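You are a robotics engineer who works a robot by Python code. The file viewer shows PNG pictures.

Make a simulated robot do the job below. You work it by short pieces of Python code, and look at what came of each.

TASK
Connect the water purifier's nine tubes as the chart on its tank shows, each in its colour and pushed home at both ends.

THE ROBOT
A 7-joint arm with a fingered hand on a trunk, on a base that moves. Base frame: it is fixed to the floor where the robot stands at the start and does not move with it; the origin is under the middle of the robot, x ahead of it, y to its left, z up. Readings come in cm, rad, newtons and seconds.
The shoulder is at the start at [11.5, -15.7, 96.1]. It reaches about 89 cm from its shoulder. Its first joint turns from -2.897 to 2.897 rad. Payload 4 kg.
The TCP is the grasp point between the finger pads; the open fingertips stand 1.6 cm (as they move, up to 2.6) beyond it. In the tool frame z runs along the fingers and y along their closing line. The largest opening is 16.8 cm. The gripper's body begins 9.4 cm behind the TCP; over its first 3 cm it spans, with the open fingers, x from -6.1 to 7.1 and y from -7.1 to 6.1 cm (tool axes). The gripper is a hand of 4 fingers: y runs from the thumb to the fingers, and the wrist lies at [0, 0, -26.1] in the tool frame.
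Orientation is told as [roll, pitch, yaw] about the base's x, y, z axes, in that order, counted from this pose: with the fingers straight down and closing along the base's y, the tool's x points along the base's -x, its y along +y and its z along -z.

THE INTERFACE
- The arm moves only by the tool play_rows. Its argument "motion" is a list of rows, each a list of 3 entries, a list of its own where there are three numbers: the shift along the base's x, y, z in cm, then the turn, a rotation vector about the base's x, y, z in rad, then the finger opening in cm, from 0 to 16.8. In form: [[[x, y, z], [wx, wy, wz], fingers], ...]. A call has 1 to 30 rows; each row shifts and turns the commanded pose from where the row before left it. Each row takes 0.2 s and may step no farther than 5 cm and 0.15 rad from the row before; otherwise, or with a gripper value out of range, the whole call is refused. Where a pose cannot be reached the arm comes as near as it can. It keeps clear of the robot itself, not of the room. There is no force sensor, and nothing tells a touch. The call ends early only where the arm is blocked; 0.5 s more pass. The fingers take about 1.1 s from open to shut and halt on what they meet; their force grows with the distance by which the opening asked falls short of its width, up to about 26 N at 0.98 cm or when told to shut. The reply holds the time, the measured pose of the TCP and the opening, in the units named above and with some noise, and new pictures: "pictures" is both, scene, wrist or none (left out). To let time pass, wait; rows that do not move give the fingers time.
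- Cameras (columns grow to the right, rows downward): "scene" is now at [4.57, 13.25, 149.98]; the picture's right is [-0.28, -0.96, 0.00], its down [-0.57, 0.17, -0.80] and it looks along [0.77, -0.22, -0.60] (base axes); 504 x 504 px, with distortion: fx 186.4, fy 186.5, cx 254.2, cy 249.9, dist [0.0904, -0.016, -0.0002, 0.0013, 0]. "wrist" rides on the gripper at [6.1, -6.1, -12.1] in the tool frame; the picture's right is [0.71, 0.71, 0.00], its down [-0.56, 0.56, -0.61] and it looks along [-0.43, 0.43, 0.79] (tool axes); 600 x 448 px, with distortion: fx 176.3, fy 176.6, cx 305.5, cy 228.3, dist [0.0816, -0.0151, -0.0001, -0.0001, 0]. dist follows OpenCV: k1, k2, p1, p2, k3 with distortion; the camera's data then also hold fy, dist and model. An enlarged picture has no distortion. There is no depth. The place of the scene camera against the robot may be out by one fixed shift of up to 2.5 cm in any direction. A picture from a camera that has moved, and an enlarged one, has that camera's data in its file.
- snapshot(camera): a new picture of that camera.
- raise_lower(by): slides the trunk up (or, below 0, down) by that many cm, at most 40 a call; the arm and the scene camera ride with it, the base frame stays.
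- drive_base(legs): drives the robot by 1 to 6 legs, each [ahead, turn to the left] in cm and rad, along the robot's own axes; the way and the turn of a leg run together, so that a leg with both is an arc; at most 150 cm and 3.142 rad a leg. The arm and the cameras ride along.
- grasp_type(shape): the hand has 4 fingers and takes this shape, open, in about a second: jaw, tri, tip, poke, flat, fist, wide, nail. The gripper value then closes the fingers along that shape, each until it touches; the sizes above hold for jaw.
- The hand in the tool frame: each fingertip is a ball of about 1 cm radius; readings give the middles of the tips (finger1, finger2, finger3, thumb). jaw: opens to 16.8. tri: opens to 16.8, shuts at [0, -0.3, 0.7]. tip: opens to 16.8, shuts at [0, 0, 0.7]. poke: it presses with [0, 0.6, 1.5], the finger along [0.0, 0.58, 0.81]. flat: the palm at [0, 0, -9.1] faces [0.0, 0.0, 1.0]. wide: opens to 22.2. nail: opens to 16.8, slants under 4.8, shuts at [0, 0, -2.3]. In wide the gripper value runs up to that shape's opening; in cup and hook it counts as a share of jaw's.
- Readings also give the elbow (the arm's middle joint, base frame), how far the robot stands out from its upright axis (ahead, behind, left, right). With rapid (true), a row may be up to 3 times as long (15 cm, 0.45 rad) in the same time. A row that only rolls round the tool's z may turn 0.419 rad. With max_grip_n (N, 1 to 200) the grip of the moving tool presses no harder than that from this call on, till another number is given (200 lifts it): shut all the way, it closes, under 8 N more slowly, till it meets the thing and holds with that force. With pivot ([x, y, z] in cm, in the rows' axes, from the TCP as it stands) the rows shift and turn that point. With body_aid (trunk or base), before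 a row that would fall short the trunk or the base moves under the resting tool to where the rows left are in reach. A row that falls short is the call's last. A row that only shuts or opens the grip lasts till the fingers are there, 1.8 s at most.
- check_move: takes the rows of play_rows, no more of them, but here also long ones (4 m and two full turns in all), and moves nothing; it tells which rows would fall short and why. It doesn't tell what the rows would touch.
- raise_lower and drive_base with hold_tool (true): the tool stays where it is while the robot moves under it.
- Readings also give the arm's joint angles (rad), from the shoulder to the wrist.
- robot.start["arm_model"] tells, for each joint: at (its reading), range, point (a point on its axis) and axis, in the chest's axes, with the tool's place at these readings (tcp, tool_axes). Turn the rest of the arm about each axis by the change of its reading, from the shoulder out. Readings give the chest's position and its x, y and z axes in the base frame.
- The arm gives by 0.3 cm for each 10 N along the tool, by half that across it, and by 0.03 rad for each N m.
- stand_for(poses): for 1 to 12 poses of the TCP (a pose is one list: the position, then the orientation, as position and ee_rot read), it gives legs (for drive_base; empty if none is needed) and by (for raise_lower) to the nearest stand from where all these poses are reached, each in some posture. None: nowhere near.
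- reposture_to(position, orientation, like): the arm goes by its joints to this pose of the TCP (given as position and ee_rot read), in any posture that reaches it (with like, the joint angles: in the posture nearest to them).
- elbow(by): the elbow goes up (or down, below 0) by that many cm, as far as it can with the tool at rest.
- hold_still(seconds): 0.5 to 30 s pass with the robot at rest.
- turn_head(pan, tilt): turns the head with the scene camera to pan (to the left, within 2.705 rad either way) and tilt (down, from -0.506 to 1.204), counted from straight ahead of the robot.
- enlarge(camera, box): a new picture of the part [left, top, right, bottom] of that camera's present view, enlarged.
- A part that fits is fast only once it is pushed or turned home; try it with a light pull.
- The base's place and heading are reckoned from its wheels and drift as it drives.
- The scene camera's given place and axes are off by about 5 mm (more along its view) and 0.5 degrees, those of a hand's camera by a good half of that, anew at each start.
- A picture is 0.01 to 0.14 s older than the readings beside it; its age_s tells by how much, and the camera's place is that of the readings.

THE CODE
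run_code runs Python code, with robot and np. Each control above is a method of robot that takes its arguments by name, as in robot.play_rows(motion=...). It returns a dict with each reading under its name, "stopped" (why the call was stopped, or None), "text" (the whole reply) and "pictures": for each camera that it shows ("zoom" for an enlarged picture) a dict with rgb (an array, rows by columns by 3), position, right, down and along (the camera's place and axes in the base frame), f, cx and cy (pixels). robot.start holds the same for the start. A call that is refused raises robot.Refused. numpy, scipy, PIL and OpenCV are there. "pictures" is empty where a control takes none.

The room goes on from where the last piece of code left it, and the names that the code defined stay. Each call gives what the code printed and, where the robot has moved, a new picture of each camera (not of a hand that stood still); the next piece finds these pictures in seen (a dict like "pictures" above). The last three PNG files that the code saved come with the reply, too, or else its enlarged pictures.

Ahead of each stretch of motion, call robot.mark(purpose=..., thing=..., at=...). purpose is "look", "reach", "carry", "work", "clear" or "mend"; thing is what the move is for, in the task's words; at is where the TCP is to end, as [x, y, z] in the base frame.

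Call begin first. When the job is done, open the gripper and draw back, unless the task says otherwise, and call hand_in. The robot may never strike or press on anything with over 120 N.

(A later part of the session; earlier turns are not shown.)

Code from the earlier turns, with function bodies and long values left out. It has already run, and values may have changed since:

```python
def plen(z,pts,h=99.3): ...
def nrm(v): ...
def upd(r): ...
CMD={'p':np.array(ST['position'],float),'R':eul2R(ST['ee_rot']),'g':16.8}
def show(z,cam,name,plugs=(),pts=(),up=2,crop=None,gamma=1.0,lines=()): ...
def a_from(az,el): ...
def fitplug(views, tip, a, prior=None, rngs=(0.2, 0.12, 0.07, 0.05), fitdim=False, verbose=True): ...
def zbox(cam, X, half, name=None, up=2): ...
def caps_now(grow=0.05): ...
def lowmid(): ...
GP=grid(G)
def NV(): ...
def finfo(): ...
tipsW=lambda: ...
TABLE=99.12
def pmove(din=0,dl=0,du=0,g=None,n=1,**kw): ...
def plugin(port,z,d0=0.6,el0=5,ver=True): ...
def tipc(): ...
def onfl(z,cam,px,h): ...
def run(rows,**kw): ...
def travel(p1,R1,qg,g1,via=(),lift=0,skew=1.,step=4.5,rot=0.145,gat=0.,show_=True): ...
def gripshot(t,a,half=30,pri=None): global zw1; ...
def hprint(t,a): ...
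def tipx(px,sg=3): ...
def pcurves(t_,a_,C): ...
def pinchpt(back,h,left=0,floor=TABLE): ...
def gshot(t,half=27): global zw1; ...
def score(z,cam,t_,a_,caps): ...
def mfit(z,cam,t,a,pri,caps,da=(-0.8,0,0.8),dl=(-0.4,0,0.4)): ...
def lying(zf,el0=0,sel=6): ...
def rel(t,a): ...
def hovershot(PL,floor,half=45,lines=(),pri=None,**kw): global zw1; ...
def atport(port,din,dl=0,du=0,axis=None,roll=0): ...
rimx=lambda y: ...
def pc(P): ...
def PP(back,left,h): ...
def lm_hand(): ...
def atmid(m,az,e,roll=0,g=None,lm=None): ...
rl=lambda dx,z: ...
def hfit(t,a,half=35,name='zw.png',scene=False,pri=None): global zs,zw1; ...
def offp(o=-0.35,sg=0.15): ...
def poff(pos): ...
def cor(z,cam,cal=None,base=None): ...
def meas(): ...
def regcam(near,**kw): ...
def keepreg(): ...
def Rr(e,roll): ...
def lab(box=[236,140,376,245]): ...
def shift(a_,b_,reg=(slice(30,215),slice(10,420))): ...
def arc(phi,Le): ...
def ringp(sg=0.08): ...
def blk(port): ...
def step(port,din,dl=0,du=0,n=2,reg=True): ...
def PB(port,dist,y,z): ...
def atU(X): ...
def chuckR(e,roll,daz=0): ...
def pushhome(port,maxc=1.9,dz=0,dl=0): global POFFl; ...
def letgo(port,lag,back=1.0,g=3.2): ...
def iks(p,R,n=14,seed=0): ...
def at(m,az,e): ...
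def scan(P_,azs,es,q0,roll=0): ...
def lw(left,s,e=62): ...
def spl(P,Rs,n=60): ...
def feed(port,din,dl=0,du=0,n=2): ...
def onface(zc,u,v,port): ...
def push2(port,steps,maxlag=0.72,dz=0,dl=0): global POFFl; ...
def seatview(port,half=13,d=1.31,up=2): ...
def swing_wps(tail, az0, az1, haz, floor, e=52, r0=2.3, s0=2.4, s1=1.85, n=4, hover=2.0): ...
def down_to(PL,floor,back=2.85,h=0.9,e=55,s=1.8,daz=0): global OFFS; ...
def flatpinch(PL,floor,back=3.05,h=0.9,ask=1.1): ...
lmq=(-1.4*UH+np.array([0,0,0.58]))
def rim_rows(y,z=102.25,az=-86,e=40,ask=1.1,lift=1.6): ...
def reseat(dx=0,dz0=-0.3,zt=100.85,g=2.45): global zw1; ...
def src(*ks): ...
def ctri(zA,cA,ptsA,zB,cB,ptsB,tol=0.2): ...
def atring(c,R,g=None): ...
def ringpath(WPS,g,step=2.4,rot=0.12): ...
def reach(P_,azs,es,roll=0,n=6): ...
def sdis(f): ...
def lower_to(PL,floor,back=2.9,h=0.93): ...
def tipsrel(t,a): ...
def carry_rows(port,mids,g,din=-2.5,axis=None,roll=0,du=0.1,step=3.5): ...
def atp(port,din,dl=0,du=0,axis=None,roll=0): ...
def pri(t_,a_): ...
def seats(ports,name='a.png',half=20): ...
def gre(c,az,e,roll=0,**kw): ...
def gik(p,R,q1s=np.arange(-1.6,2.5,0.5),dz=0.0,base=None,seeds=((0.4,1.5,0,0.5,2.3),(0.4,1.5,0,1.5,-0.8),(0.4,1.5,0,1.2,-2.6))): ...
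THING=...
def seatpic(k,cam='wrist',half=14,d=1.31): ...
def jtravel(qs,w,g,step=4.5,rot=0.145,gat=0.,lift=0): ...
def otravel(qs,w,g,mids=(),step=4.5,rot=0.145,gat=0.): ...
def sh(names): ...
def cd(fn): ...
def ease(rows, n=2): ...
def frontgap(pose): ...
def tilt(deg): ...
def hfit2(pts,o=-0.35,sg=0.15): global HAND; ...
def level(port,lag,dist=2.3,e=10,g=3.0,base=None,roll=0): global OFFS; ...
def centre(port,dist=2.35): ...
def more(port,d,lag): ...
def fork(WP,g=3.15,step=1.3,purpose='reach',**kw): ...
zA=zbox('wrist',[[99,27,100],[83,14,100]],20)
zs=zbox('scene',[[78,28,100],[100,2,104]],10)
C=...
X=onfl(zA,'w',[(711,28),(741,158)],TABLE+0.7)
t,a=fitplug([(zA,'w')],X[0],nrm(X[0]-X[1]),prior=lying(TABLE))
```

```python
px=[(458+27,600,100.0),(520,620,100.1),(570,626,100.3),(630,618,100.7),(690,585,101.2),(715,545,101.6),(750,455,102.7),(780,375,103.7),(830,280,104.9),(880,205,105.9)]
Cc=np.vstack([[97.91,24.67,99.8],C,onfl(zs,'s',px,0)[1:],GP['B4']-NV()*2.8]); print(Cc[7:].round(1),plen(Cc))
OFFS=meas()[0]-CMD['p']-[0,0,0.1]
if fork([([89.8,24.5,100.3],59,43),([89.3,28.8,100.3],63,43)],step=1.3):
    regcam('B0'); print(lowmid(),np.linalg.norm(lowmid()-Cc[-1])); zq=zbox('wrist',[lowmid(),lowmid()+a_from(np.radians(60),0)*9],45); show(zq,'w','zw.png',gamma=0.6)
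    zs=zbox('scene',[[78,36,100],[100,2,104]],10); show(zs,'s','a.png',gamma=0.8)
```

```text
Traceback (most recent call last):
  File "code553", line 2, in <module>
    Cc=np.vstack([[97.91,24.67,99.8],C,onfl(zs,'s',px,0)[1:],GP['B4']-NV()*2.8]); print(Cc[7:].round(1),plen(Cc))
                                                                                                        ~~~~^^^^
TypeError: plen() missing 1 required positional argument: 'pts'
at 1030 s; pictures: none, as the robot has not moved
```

```python
print(Cc[7:].round(1),np.linalg.norm(np.diff(Cc,axis=0),axis=1).sum())
OFFS=meas()[0]-CMD['p']-[0,0,0.1]
if fork([([89.8,24.5,100.3],59,43),([89.3,28.8,100.3],63,43)],step=1.3):
    regcam('B0'); print(lowmid(),np.linalg.norm(lowmid()-Cc[-1])); zq=zbox('wrist',[lowmid(),lowmid()+a_from(np.radians(60),0)*9],45); show(zq,'w','zw.png',gamma=0.6)
    zs=zbox('scene',[[78,36,100],[100,2,104]],10); show(zs,'s','a.png',gamma=0.8)
```

```text
[[ 84.   16.8 100. ]
 [ 83.8  16.6 100.1]
 [ 82.8  15.1 100.3]
 [ 82.2  13.1 100.7]
 [ 82.7  11.1 101.2]
 [ 84.1  10.  101.6]
 [ 87.2   8.3 102.7]
 [ 90.1   6.8 103.7]
 [ 93.8   4.4 104.9]
 [ 96.7   2.  105.9]
 [ 96.7   1.8 106.2]] 40.16826212011885
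6 rows: every row is in reach
t 1031.9 stop None cmd [ 89.94  28.96 101.59] read-cmd [-0.33  0.42  0.4 ] g 3.02 q [ 0.63 -0.95  1.15  0.47 -0.74  0.72  2.31]
   err [-0.27  0.39  0.56] [-0.01  0.01  0.01]
reg ['B0'] [-0.05  0.09 -0.15] sd [0.1  0.05 0.09] rms 0.81
[ 89.27  28.78 100.21] 28.648247521079075
at 1032 s; pictures: scene, wrist, zw.png, a.png
```

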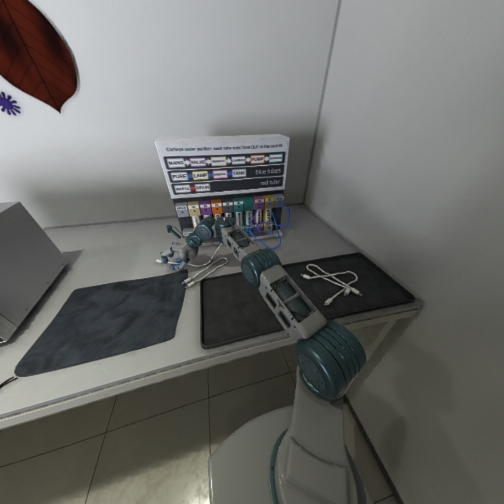

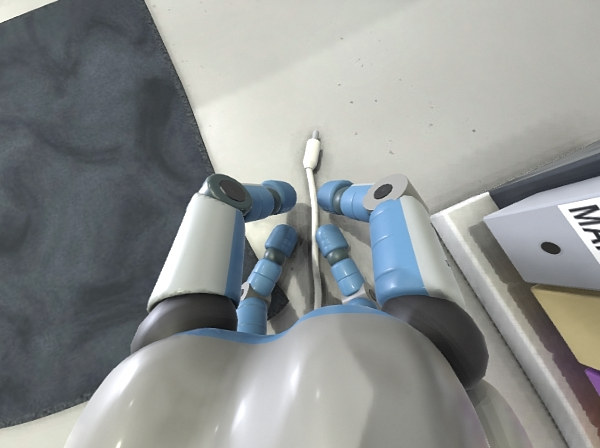

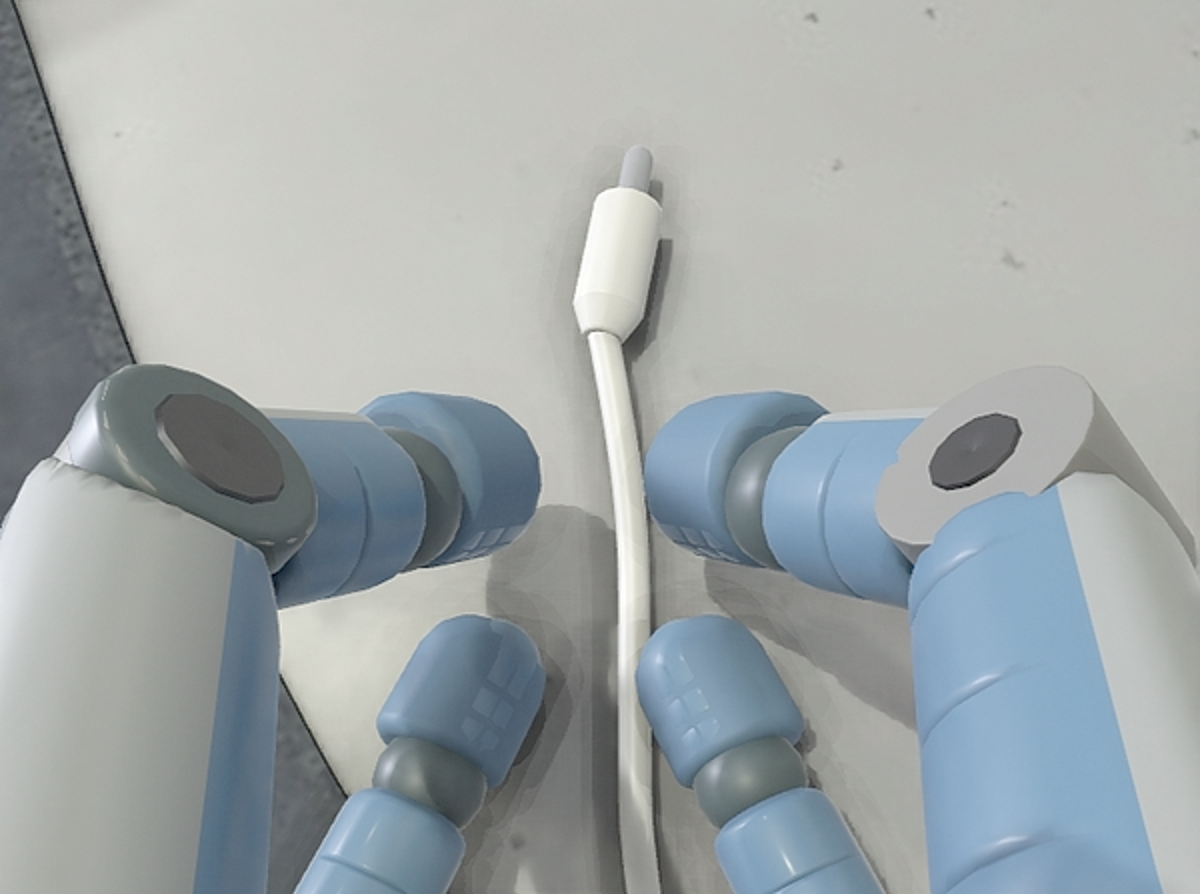

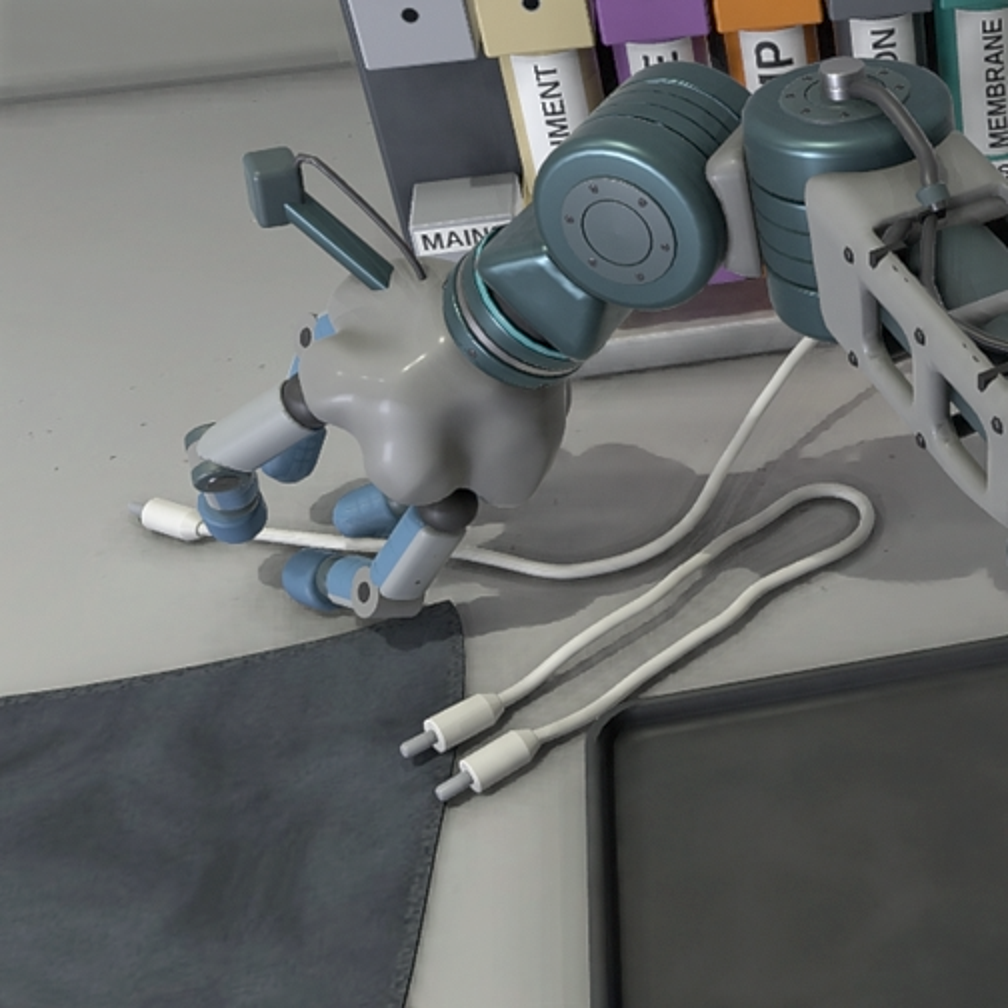

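```python
def forkshot():
    global zq,zs
    m=lowmid(); print('mid',m,'chord',np.linalg.norm(m-Cc[-1]).round(1)); zq=zbox('wrist',[m,m+a_from(np.radians(66),0)*9],45); show(zq,'w','zw.png',gamma=0.6)
    zs=zbox('scene',[[82,42,100],[100,2,104]],10); show(zs,'s','a.png',gamma=0.8)
OFFS=meas()[0]-CMD['p']
if fork([([90.0,31.5,100.25],65,43),([91.0,34.0,100.25],67,43)],step=1.1): forkshot()
```

```text
6 rows: every row is in reach
t 1033.8 stop None cmd [ 91.62  34.2  101.64] read-cmd [-0.35  0.32  0.33] g 3.09 q [ 0.21 -0.5   1.16  0.47 -0.85  0.72  2.31]
   err [-0.36  0.37  0.28] [-0.    0.01  0.01]
mid [ 90.99  33.95 100.18] chord 33.2
at 1034 s; pictures: scene, wrist, zw.png, a.png
```

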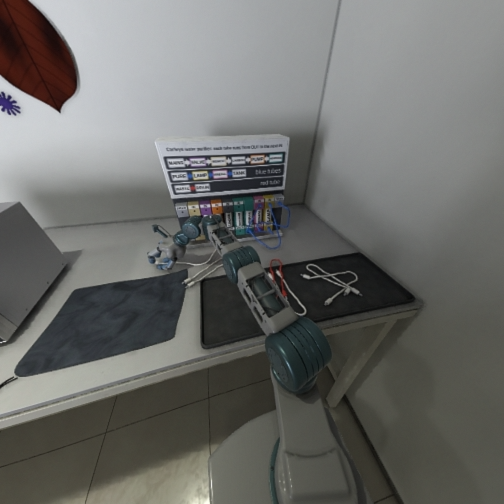

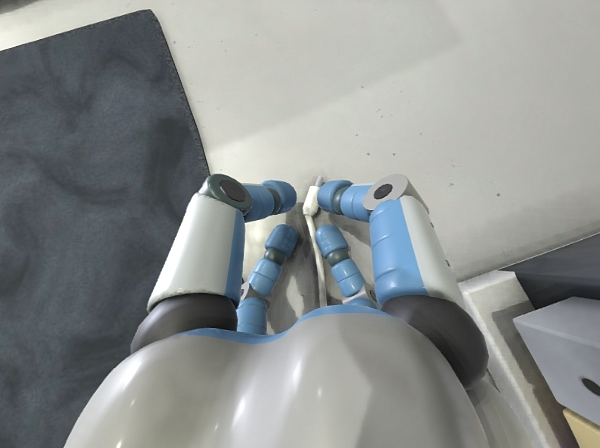

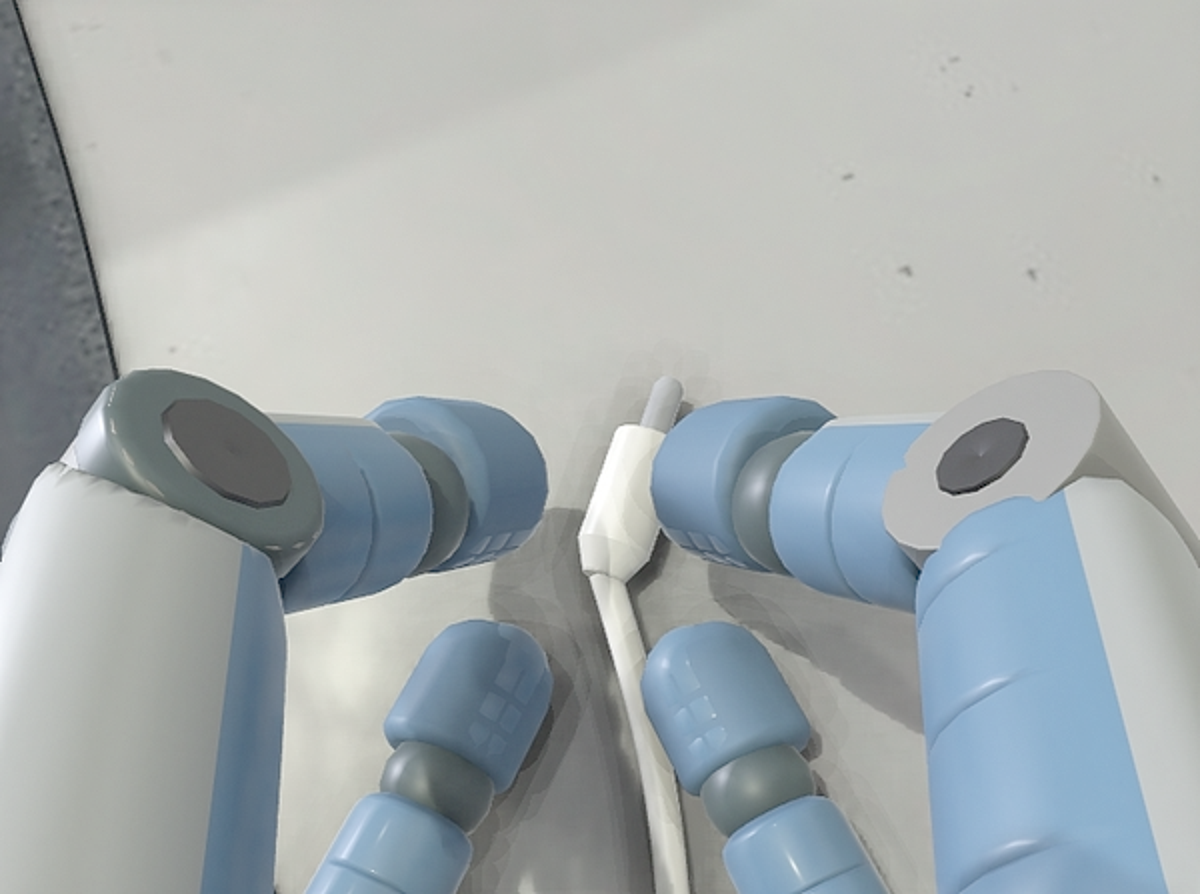

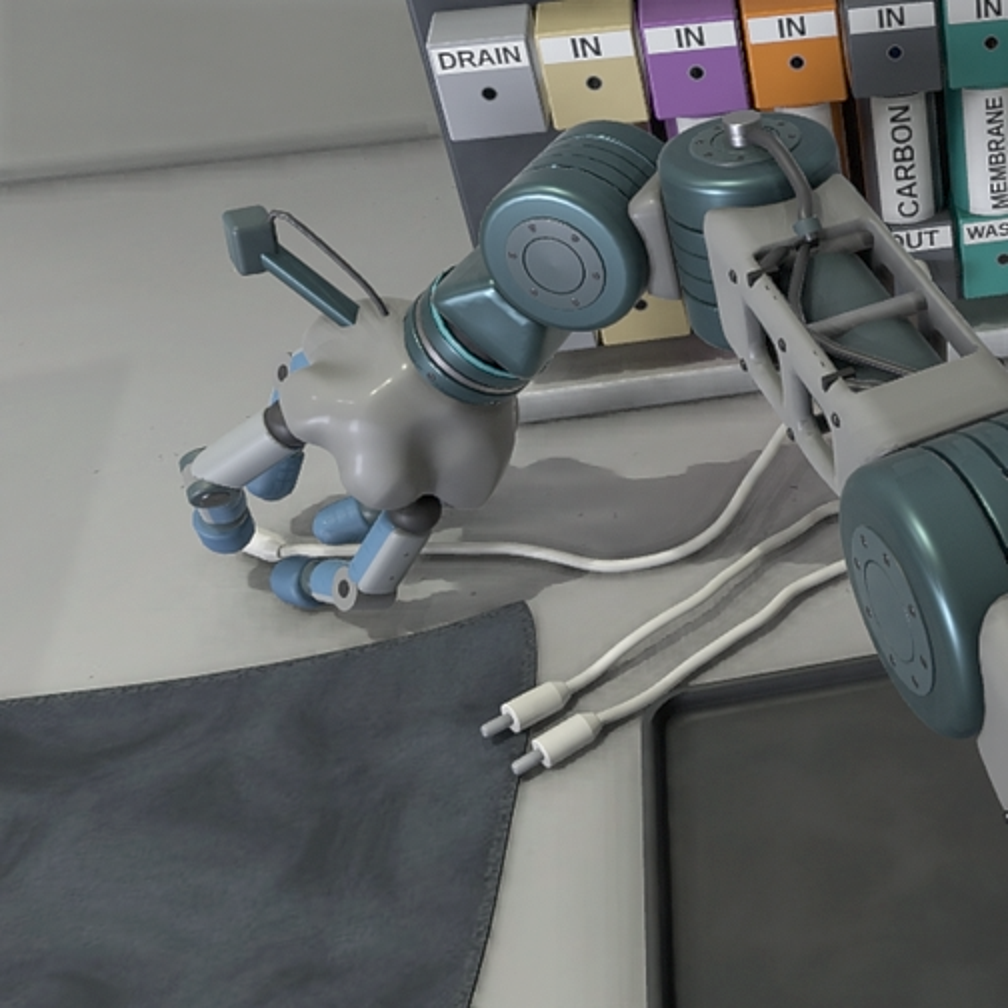

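```python
X=onfl(zq,'w',[(670,385),(607,575)],TABLE+0.7); t,a=fitplug([(zq,'w',caps_now(0.05))],X[0],nrm(X[0]-X[1]),prior=lying(TABLE)); PL=(t,a); tipsrel(t,a)
m=t-a*2.9; m[2]=100.2; l=nrm(np.cross([0,0,1],a)); m=m+l*0.35+a*0.3; print(m)
OFFS=meas()[0]-CMD['p']
if fork([((lowmid()+m)/2+l*0.15,62,43),(m,57,43)],step=0.7): forkshot()
```

```text
fit tip [94.48 38.63 99.8 ] az,el [49.  -1.5] n [57] med 0.28 sd [0.01 0.02 0.05] [0.24 1.02] {}
tips back,left,up [[3.11, -1.33, 2.83], [5.33, -2.1, 0.3], [6.33, 1.22, 0.18], [4.15, 1.96, 2.86]] dist [3.12 2.13 1.23 3.46]
[ 92.51  36.9  100.19]
5 rows: every row is in reach
t 1035.4 stop None cmd [ 93.23  37.09 101.65] read-cmd [-0.28  0.26  0.33] g 3.1 q [ 0.26 -0.67  1.17  0.43 -0.58  0.73  2.34]
   err [-0.28  0.24  0.18] [-0.    0.01  0.01]
mid [ 92.55  36.77 100.12] chord 35.8
at 1036 s; pictures: scene, wrist, zw.png, a.png
```

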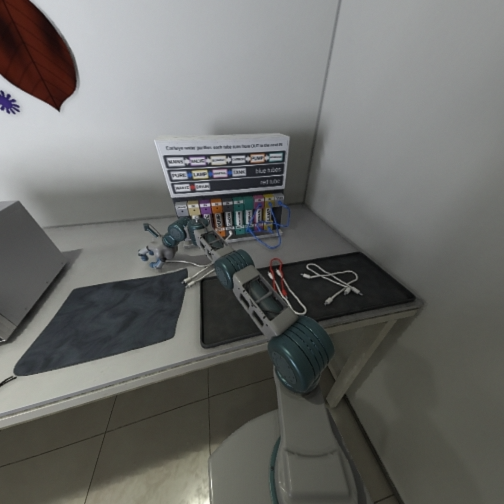

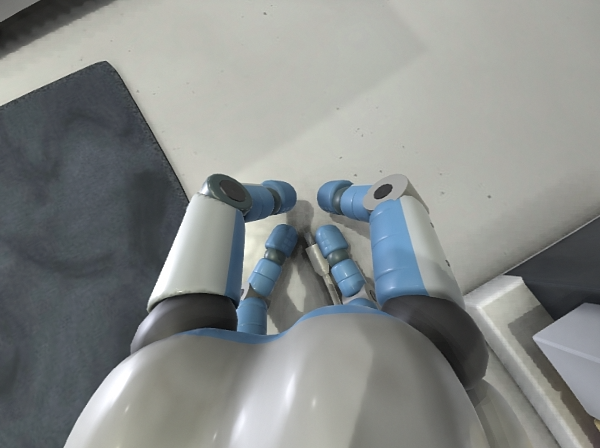

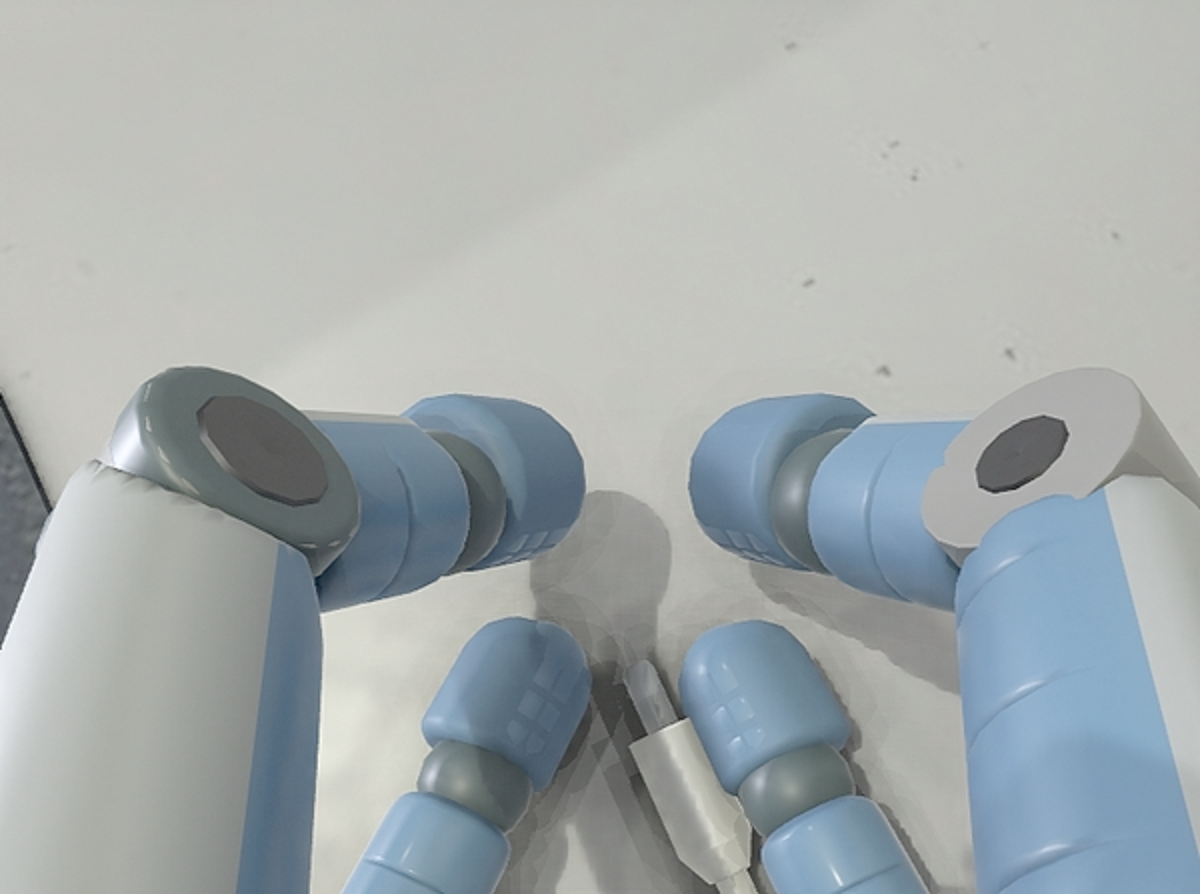

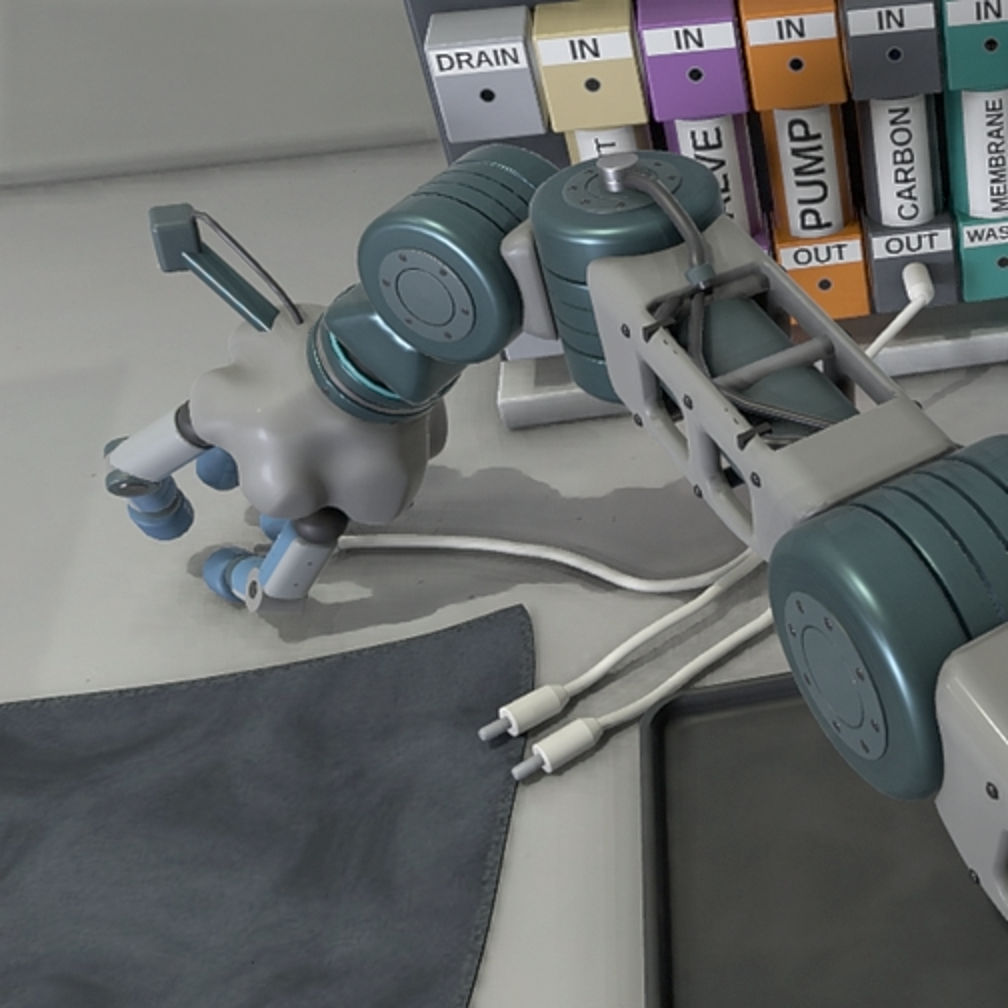

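```python
def lyfit(px_tip,px_end,z=None,floor=None,half=30):
    global PL,zq
    z=zq if z is None else z; floor=TABLE if floor is None else floor
    X=onfl(z,'w',[px_tip,px_end],floor+0.7); t,a=X[0],nrm(X[0]-X[1])
    zq=zbox('wrist',[t,t-a*4.1],half); t,a=mfit(zq,'w',t,a,lying(floor),caps_now(0.05),da=(-0.3,0,0.3),dl=(-0.15,0,0.15)); PL=(t,a); tipsrel(t,a); show(zq,'w','zw.png',[PL],gamma=0.55); return t,a
t,a=lyfit((638,665),(730,878)); print(np.linalg.norm(t-a*4.11-Cc[-1]))
```

```text
fit tip [92.59 36.86 99.91] az,el [82.   1.7] n [65] med 0.35 sd [0.01 0.   0.05] [0.18 0.52] {}
score 52.7
tips back,left,up [[-1.42, -2.52, 2.69], [0.84, -1.53, 0.29], [-0.68, 1.59, 0.14], [-2.91, 0.6, 2.69]] dist [3.68 1.56 1.6  2.76]
32.02383868435647
at 1036 s; pictures: zw.png
```

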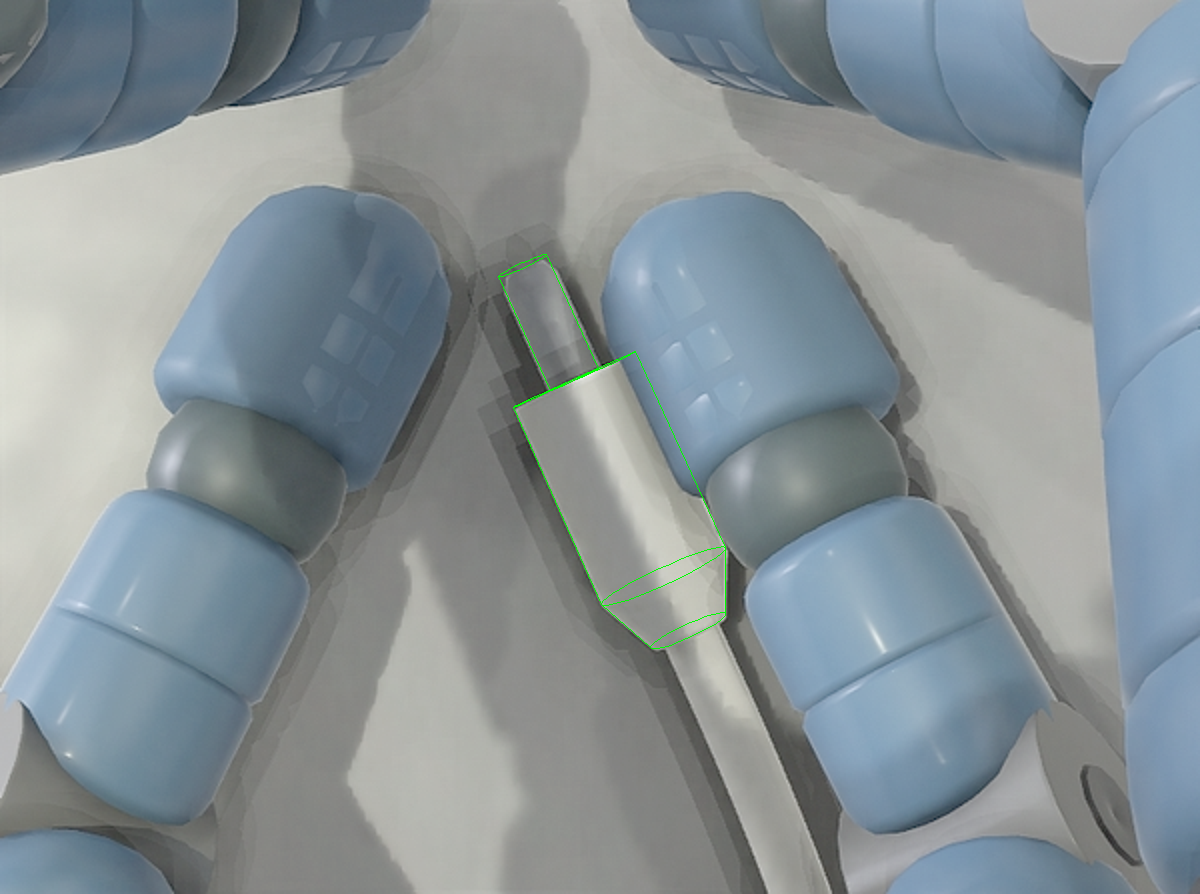

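```python
def left(az): return np.array([-np.sin(np.radians(az)),np.cos(np.radians(az)),0])
def midR(Rt,az,z=100.17):
    h=np.linalg.norm(tipsW()[1]-tipsW()[2])/2; m=np.array(Rt,float)+left(az)*h; m[2]=z; return m
l=left(82); Rt=t-a*3.3+l*(-1.55+0.6)
OFFS=meas()[0]-CMD['p']
if fork([(midR(Rt,50),50,43)],step=0.6):
    t,a=PL; zq=zbox('wrist',[t,t-a*4.1],34); show(zq,'w','zw.png',[PL],gamma=0.55)
```

```text
4 rows: every row is in reach
t 1037.0 stop None cmd [ 92.49  34.83 101.71] read-cmd [-0.47  0.37  0.28] g 3.1 q [ 0.5  -1.    1.13  0.48 -0.37  0.72  2.35]
   err [-0.33  0.46  0.1 ] [0.01 0.01 0.01]
at 1037 s; pictures: scene, wrist, zw.png
```

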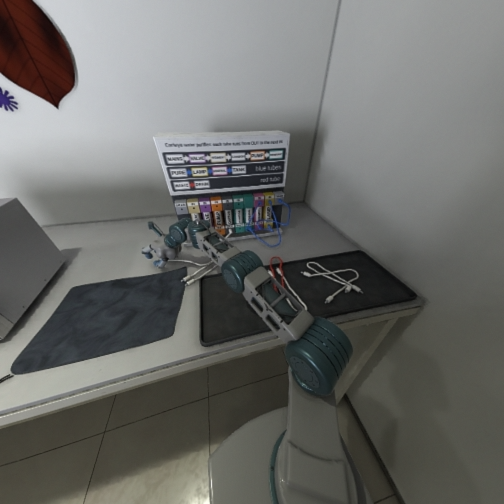

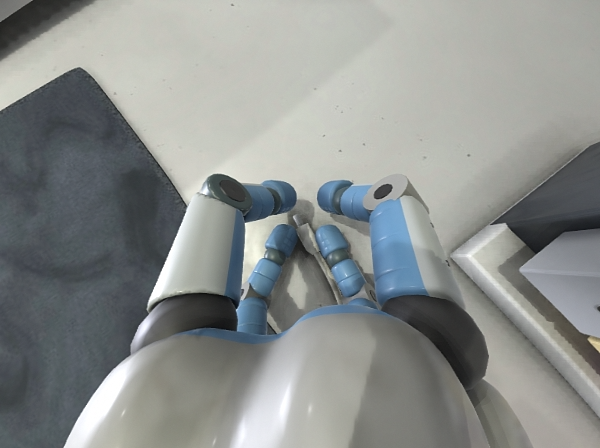

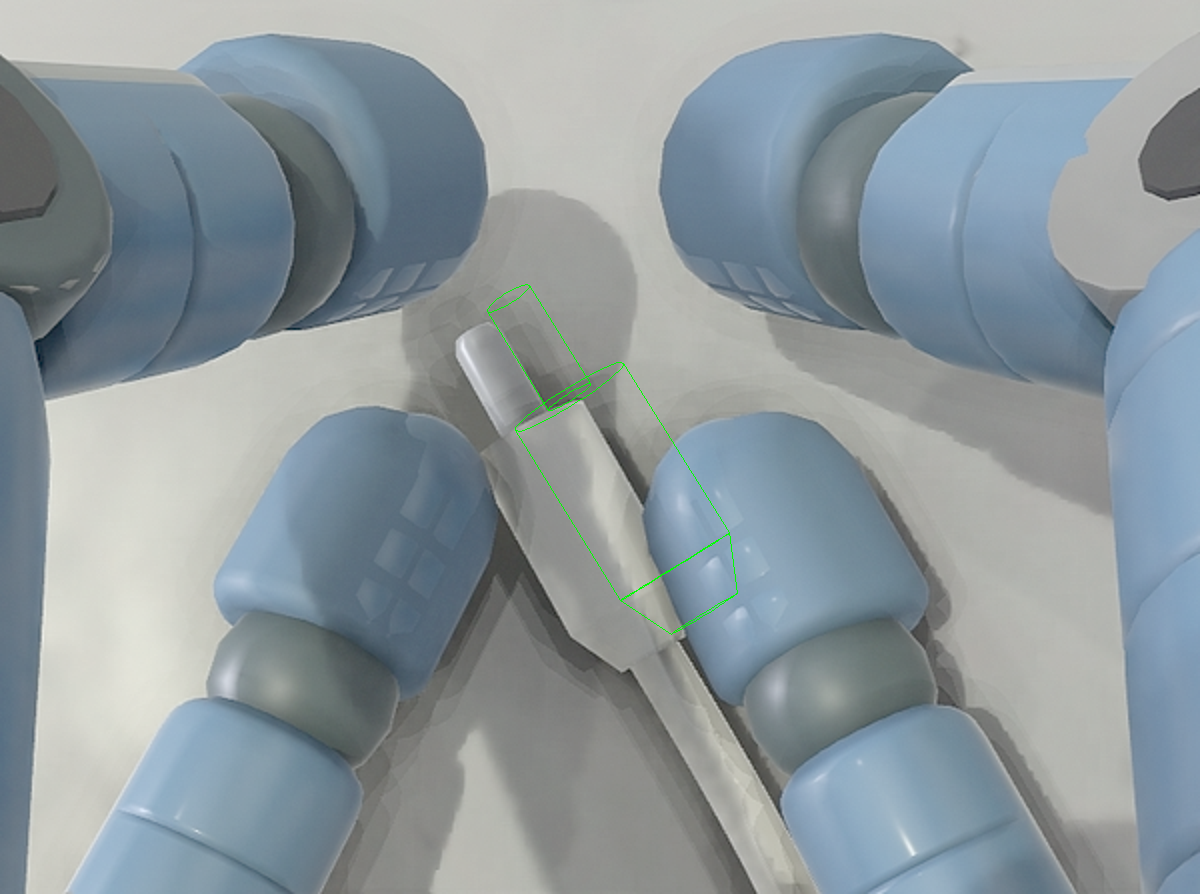

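```python
Rt=tipsW()[1].copy(); print(Rt, gre(midR(Rt+left(80)*1.5,74)+[0.3,0.8,1.3],74,42))
OFFS=meas()[0]-CMD['p']
if fork([(midR(Rt+left(80)*0.7,62),62,43),(midR(Rt+left(80)*1.5,73),73,42)],step=0.6):
    m=lowmid(); zq=zbox('wrist',[m],40); show(zq,'w','zw.png',gamma=0.55)
```

```text
[ 93.03  33.62 100.15] 0.43 [-0.1, -0.1, 1.1, 0.6, -1.0, 0.7, 2.2] n2
4 rows: every row is in reach
t 1038.6 stop None cmd [ 90.39  34.56 101.78] read-cmd [-0.24  0.26  0.46] g 3.07 q [ 0.03 -0.22  1.14  0.48 -1.04  0.71  2.29]
   err [-0.23  0.39  0.29] [-0.    0.    0.01]
at 1039 s; pictures: scene, wrist, zw.png
```

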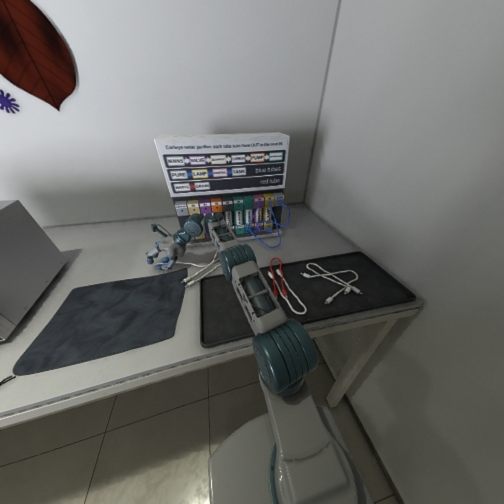

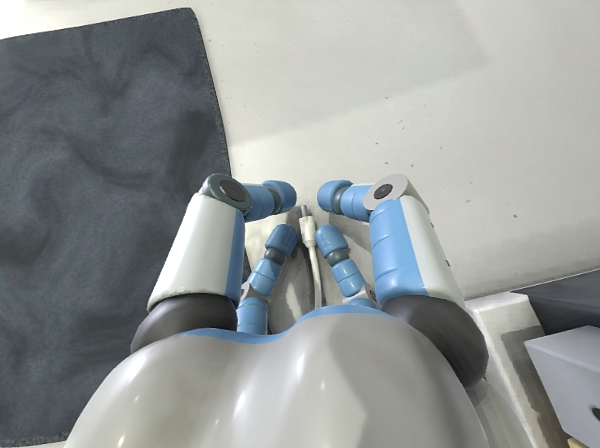

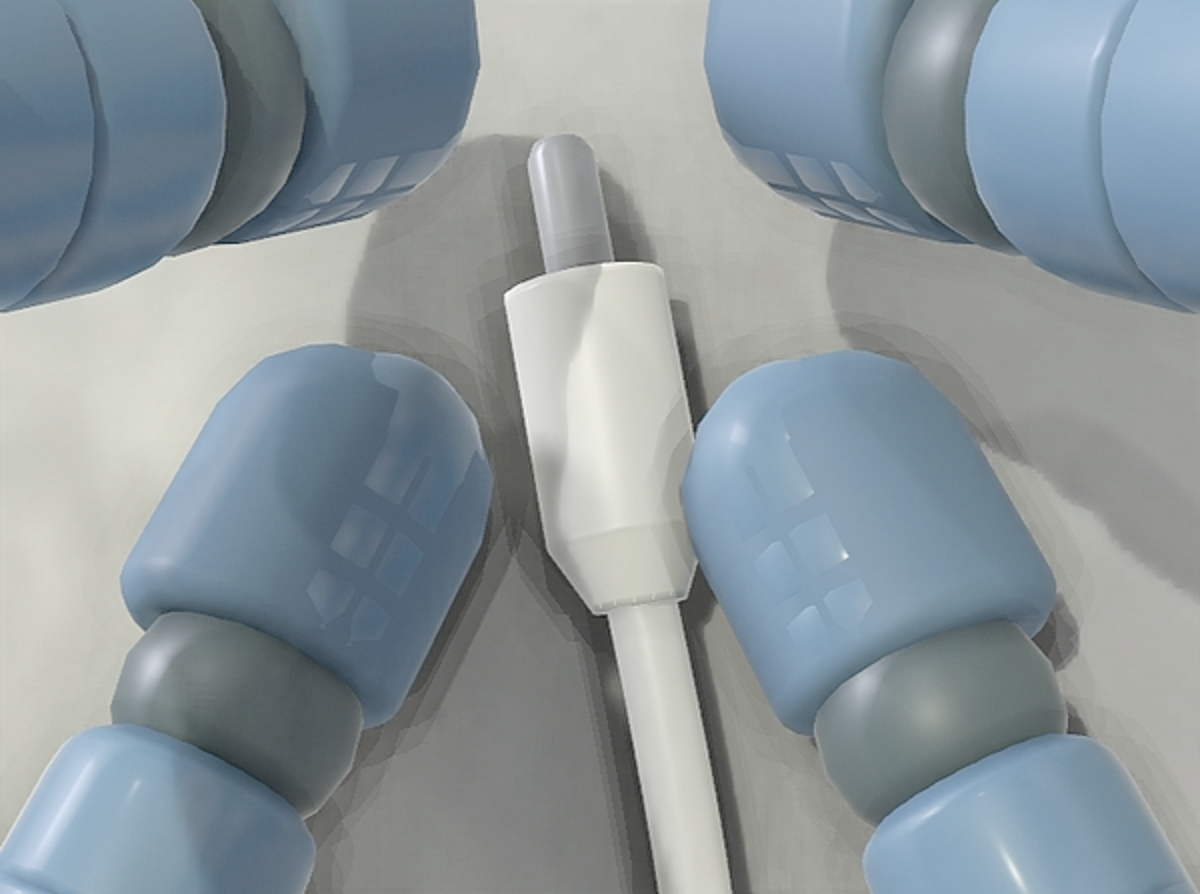

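```python
t,a=lyfit((562,140),(645,603)); print(rel(t,a),lowmid(),'rim',[round(rimx(y_),2) for y_ in (0,10,20)], lmq, lm_hand())
print(gre(np.array([75.3,11.3,103.]),84,44),gre(np.array([75.3,11.3,102.]),88,36))
```

```text
fit tip [90.51 37.16 99.8 ] az,el [83.4 -1.6] n [67] med 0.43 sd [0.01 0.01 0.04] [0.19 0.66] {}
score 57.5
tips back,left,up [[0.96, -1.85, 3.06], [3.21, -1.46, 0.48], [2.51, 1.95, 0.39], [0.3, 1.53, 3.13]] dist [3.57 1.53 1.99 3.48]
[2.86 0.25 0.44] [ 89.93  34.36 100.31] rim [74.83, 75.12, 75.4] [-0.99  0.99  0.58] [-1.22  1.24  0.68]
0.34 [0.9, -0.9, 0.7, 1.3, -1.1, 0.7, 1.8] n3 0.18 [0.9, -0.8, 0.8, 1.3, -1.3, 0.6, 1.8] n3
at 1039 s; pictures: zw.png
```

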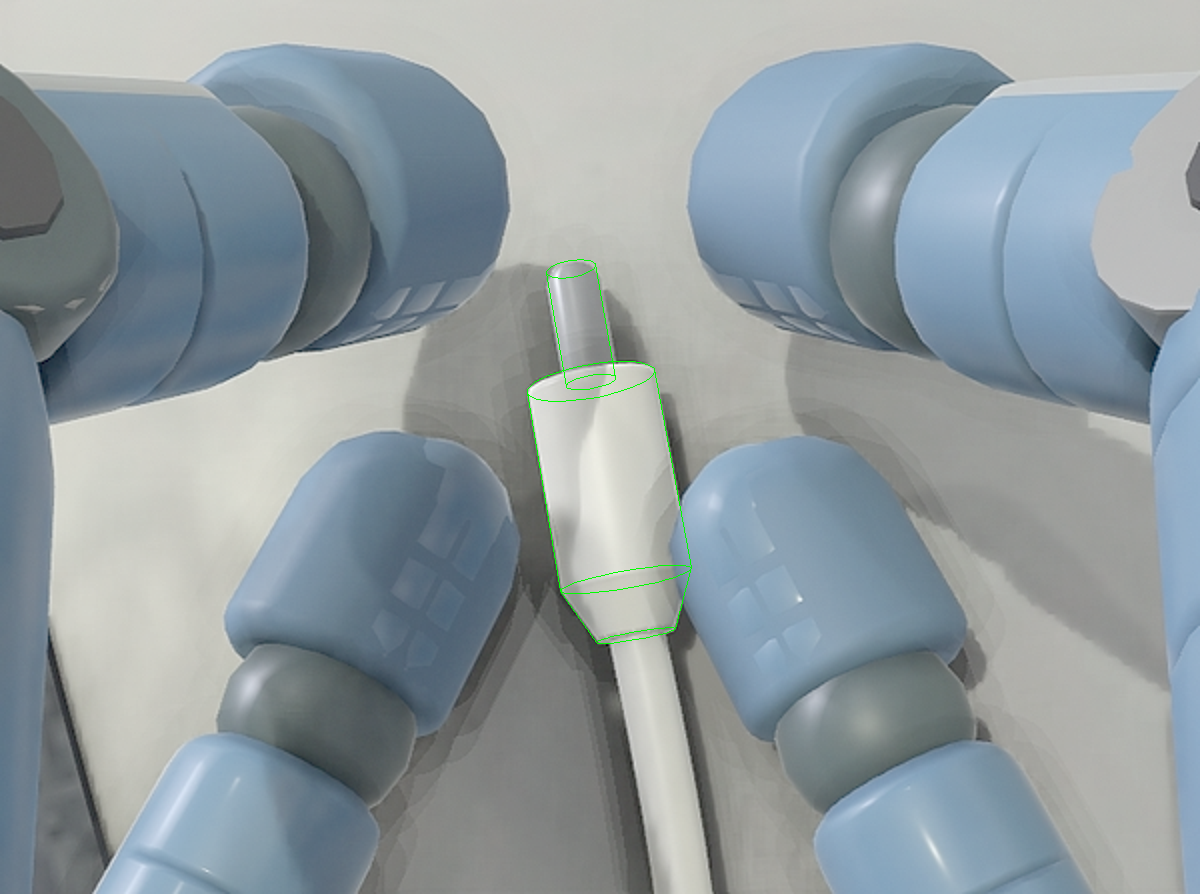

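```python
d=-left(80)*0.12-a*0.05
robot.mark(purpose='reach',thing=THING,at=(CMD['p']+d+[0,0,-0.45]).tolist())
run([[(d+[0,0,-0.28]).tolist(),[0,0,0.03],2.6],[[0,0,-0.17],[0,0,0],2.6]],max_grip_n=8); finfo()
zq=zbox('wrist',[t,t-a*4.1],30); t,a=fitplug([(zq,'w',caps_now(0.05))],t,a,prior=lying(TABLE)); PL=(t,a); tipsrel(t,a); show(zq,'w','zw.png',[PL],gamma=0.55)
```

```text
t 1040.1 stop None cmd [ 90.51  34.49 101.33] read-cmd [-0.53  0.34  0.42] g 2.72 q [-0.25  0.16  1.12  0.55 -1.12  0.69  2.24]
   err [-0.44  0.37  0.47] [ 0.    0.01 -0.01]
g 2.72 tips(u,w,z): cam side [ 1.22 -1.14  0.26] [1.26 1.3  0.43] far side [-1.24 -1.23  0.4 ] [-1.07  1.12  0.39] z world [102.53 100.6  100.75 102.45]
fit tip [90.52 37.13 99.79] az,el [83.7 -0.4] n [19] med 1.69 sd [0.02 0.03 0.08] [0.44 2.04] {}
tips back,left,up [[1.55, -0.97, 2.72], [3.07, -0.8, 0.78], [2.59, 1.5, 0.93], [1.01, 1.41, 2.65]] dist [2.89 1.12 1.76 3.  ]
at 1041 s; pictures: scene, wrist, zw.png
```

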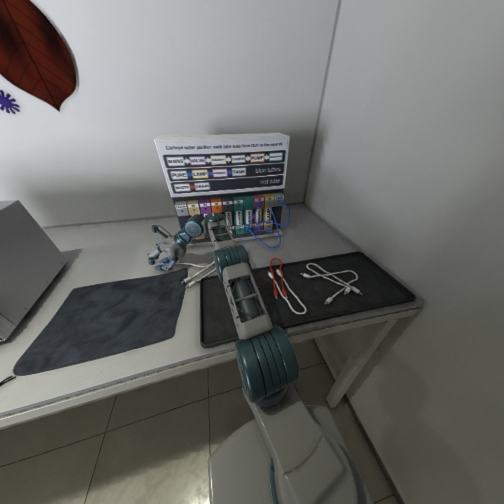

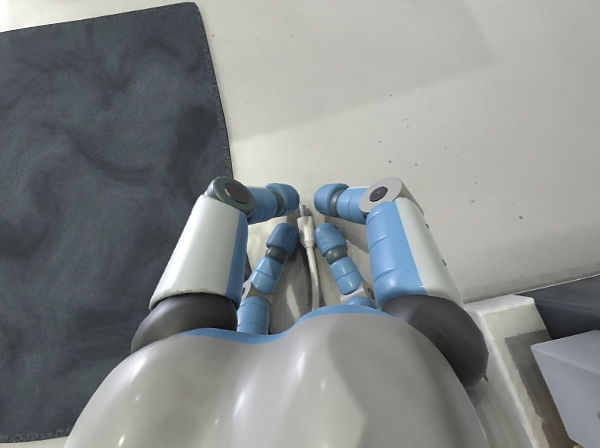

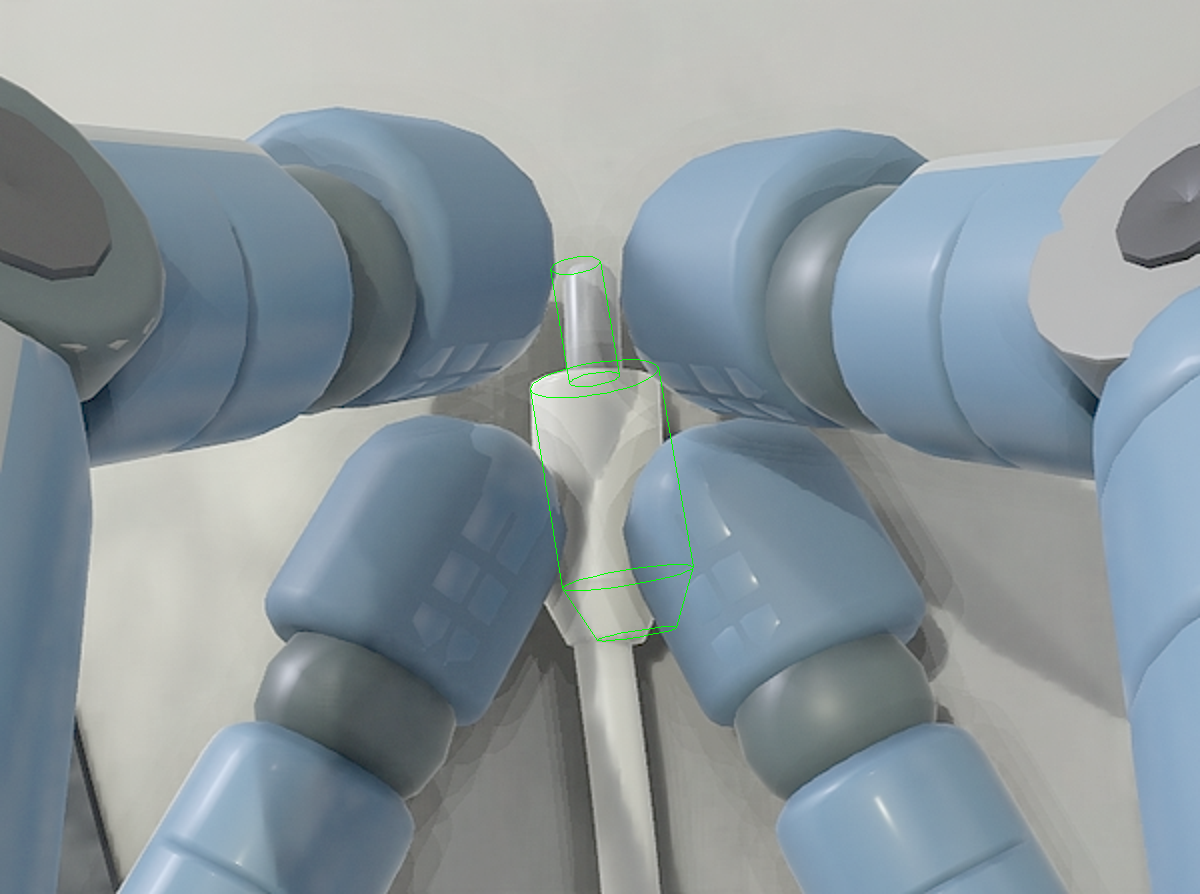

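```python
r=upd(robot.hold_still(seconds=0.5)); print(r['text'][:900]); finfo()
zq=zbox('wrist',[t,t-a*4.1],30); show(zq,'w','zw.png',gamma=0.55)
zs=zbox('scene',[lowmid()],14); show(zs,'s','a.png',gamma=0.7)
```

```text
t: 1041.2
position: [89.95, 34.85, 101.75]
ee_rot: [-0.668, 0.55, -2.825]
gripper_width: 2.58
shape: jaw
fingertips: [[2.27, -0.05, 0.71], [-0.04, 2.34, 0.71], [-2.25, 0.02, 0.69], [-0.02, -2.27, 0.77]]
joint angles: [-0.253, 0.161, 1.119, 0.552, -1.121, 0.693, 2.241]
elbow: [60.78, 7.17, 118.29]
trunk travel left (down, up): [-58.3, 0.7]
robot x, y, heading: [13.89, -0.34, 0.012]
stands out: [82.1, 25.5, 37.3, 26.7]
chest position: [13.93, -0.03, 109.82]
chest axes: [[0.9999, 0.0108, 0.0], [-0.0108, 0.9999, -0.0001], [0.0, 0.0001, 1.0]]
head pan, tilt: [-0.281, 0.641]
g 2.58 tips(u,w,z): cam side [ 1.64 -1.57  0.71] [1.59 1.62 0.77] far side [-1.68 -1.63  0.71] [-1.61  1.58  0.69] z world [102.47 100.   100.09 102.41]
at 1041 s; pictures: scene, wrist, zw.png, a.png
```

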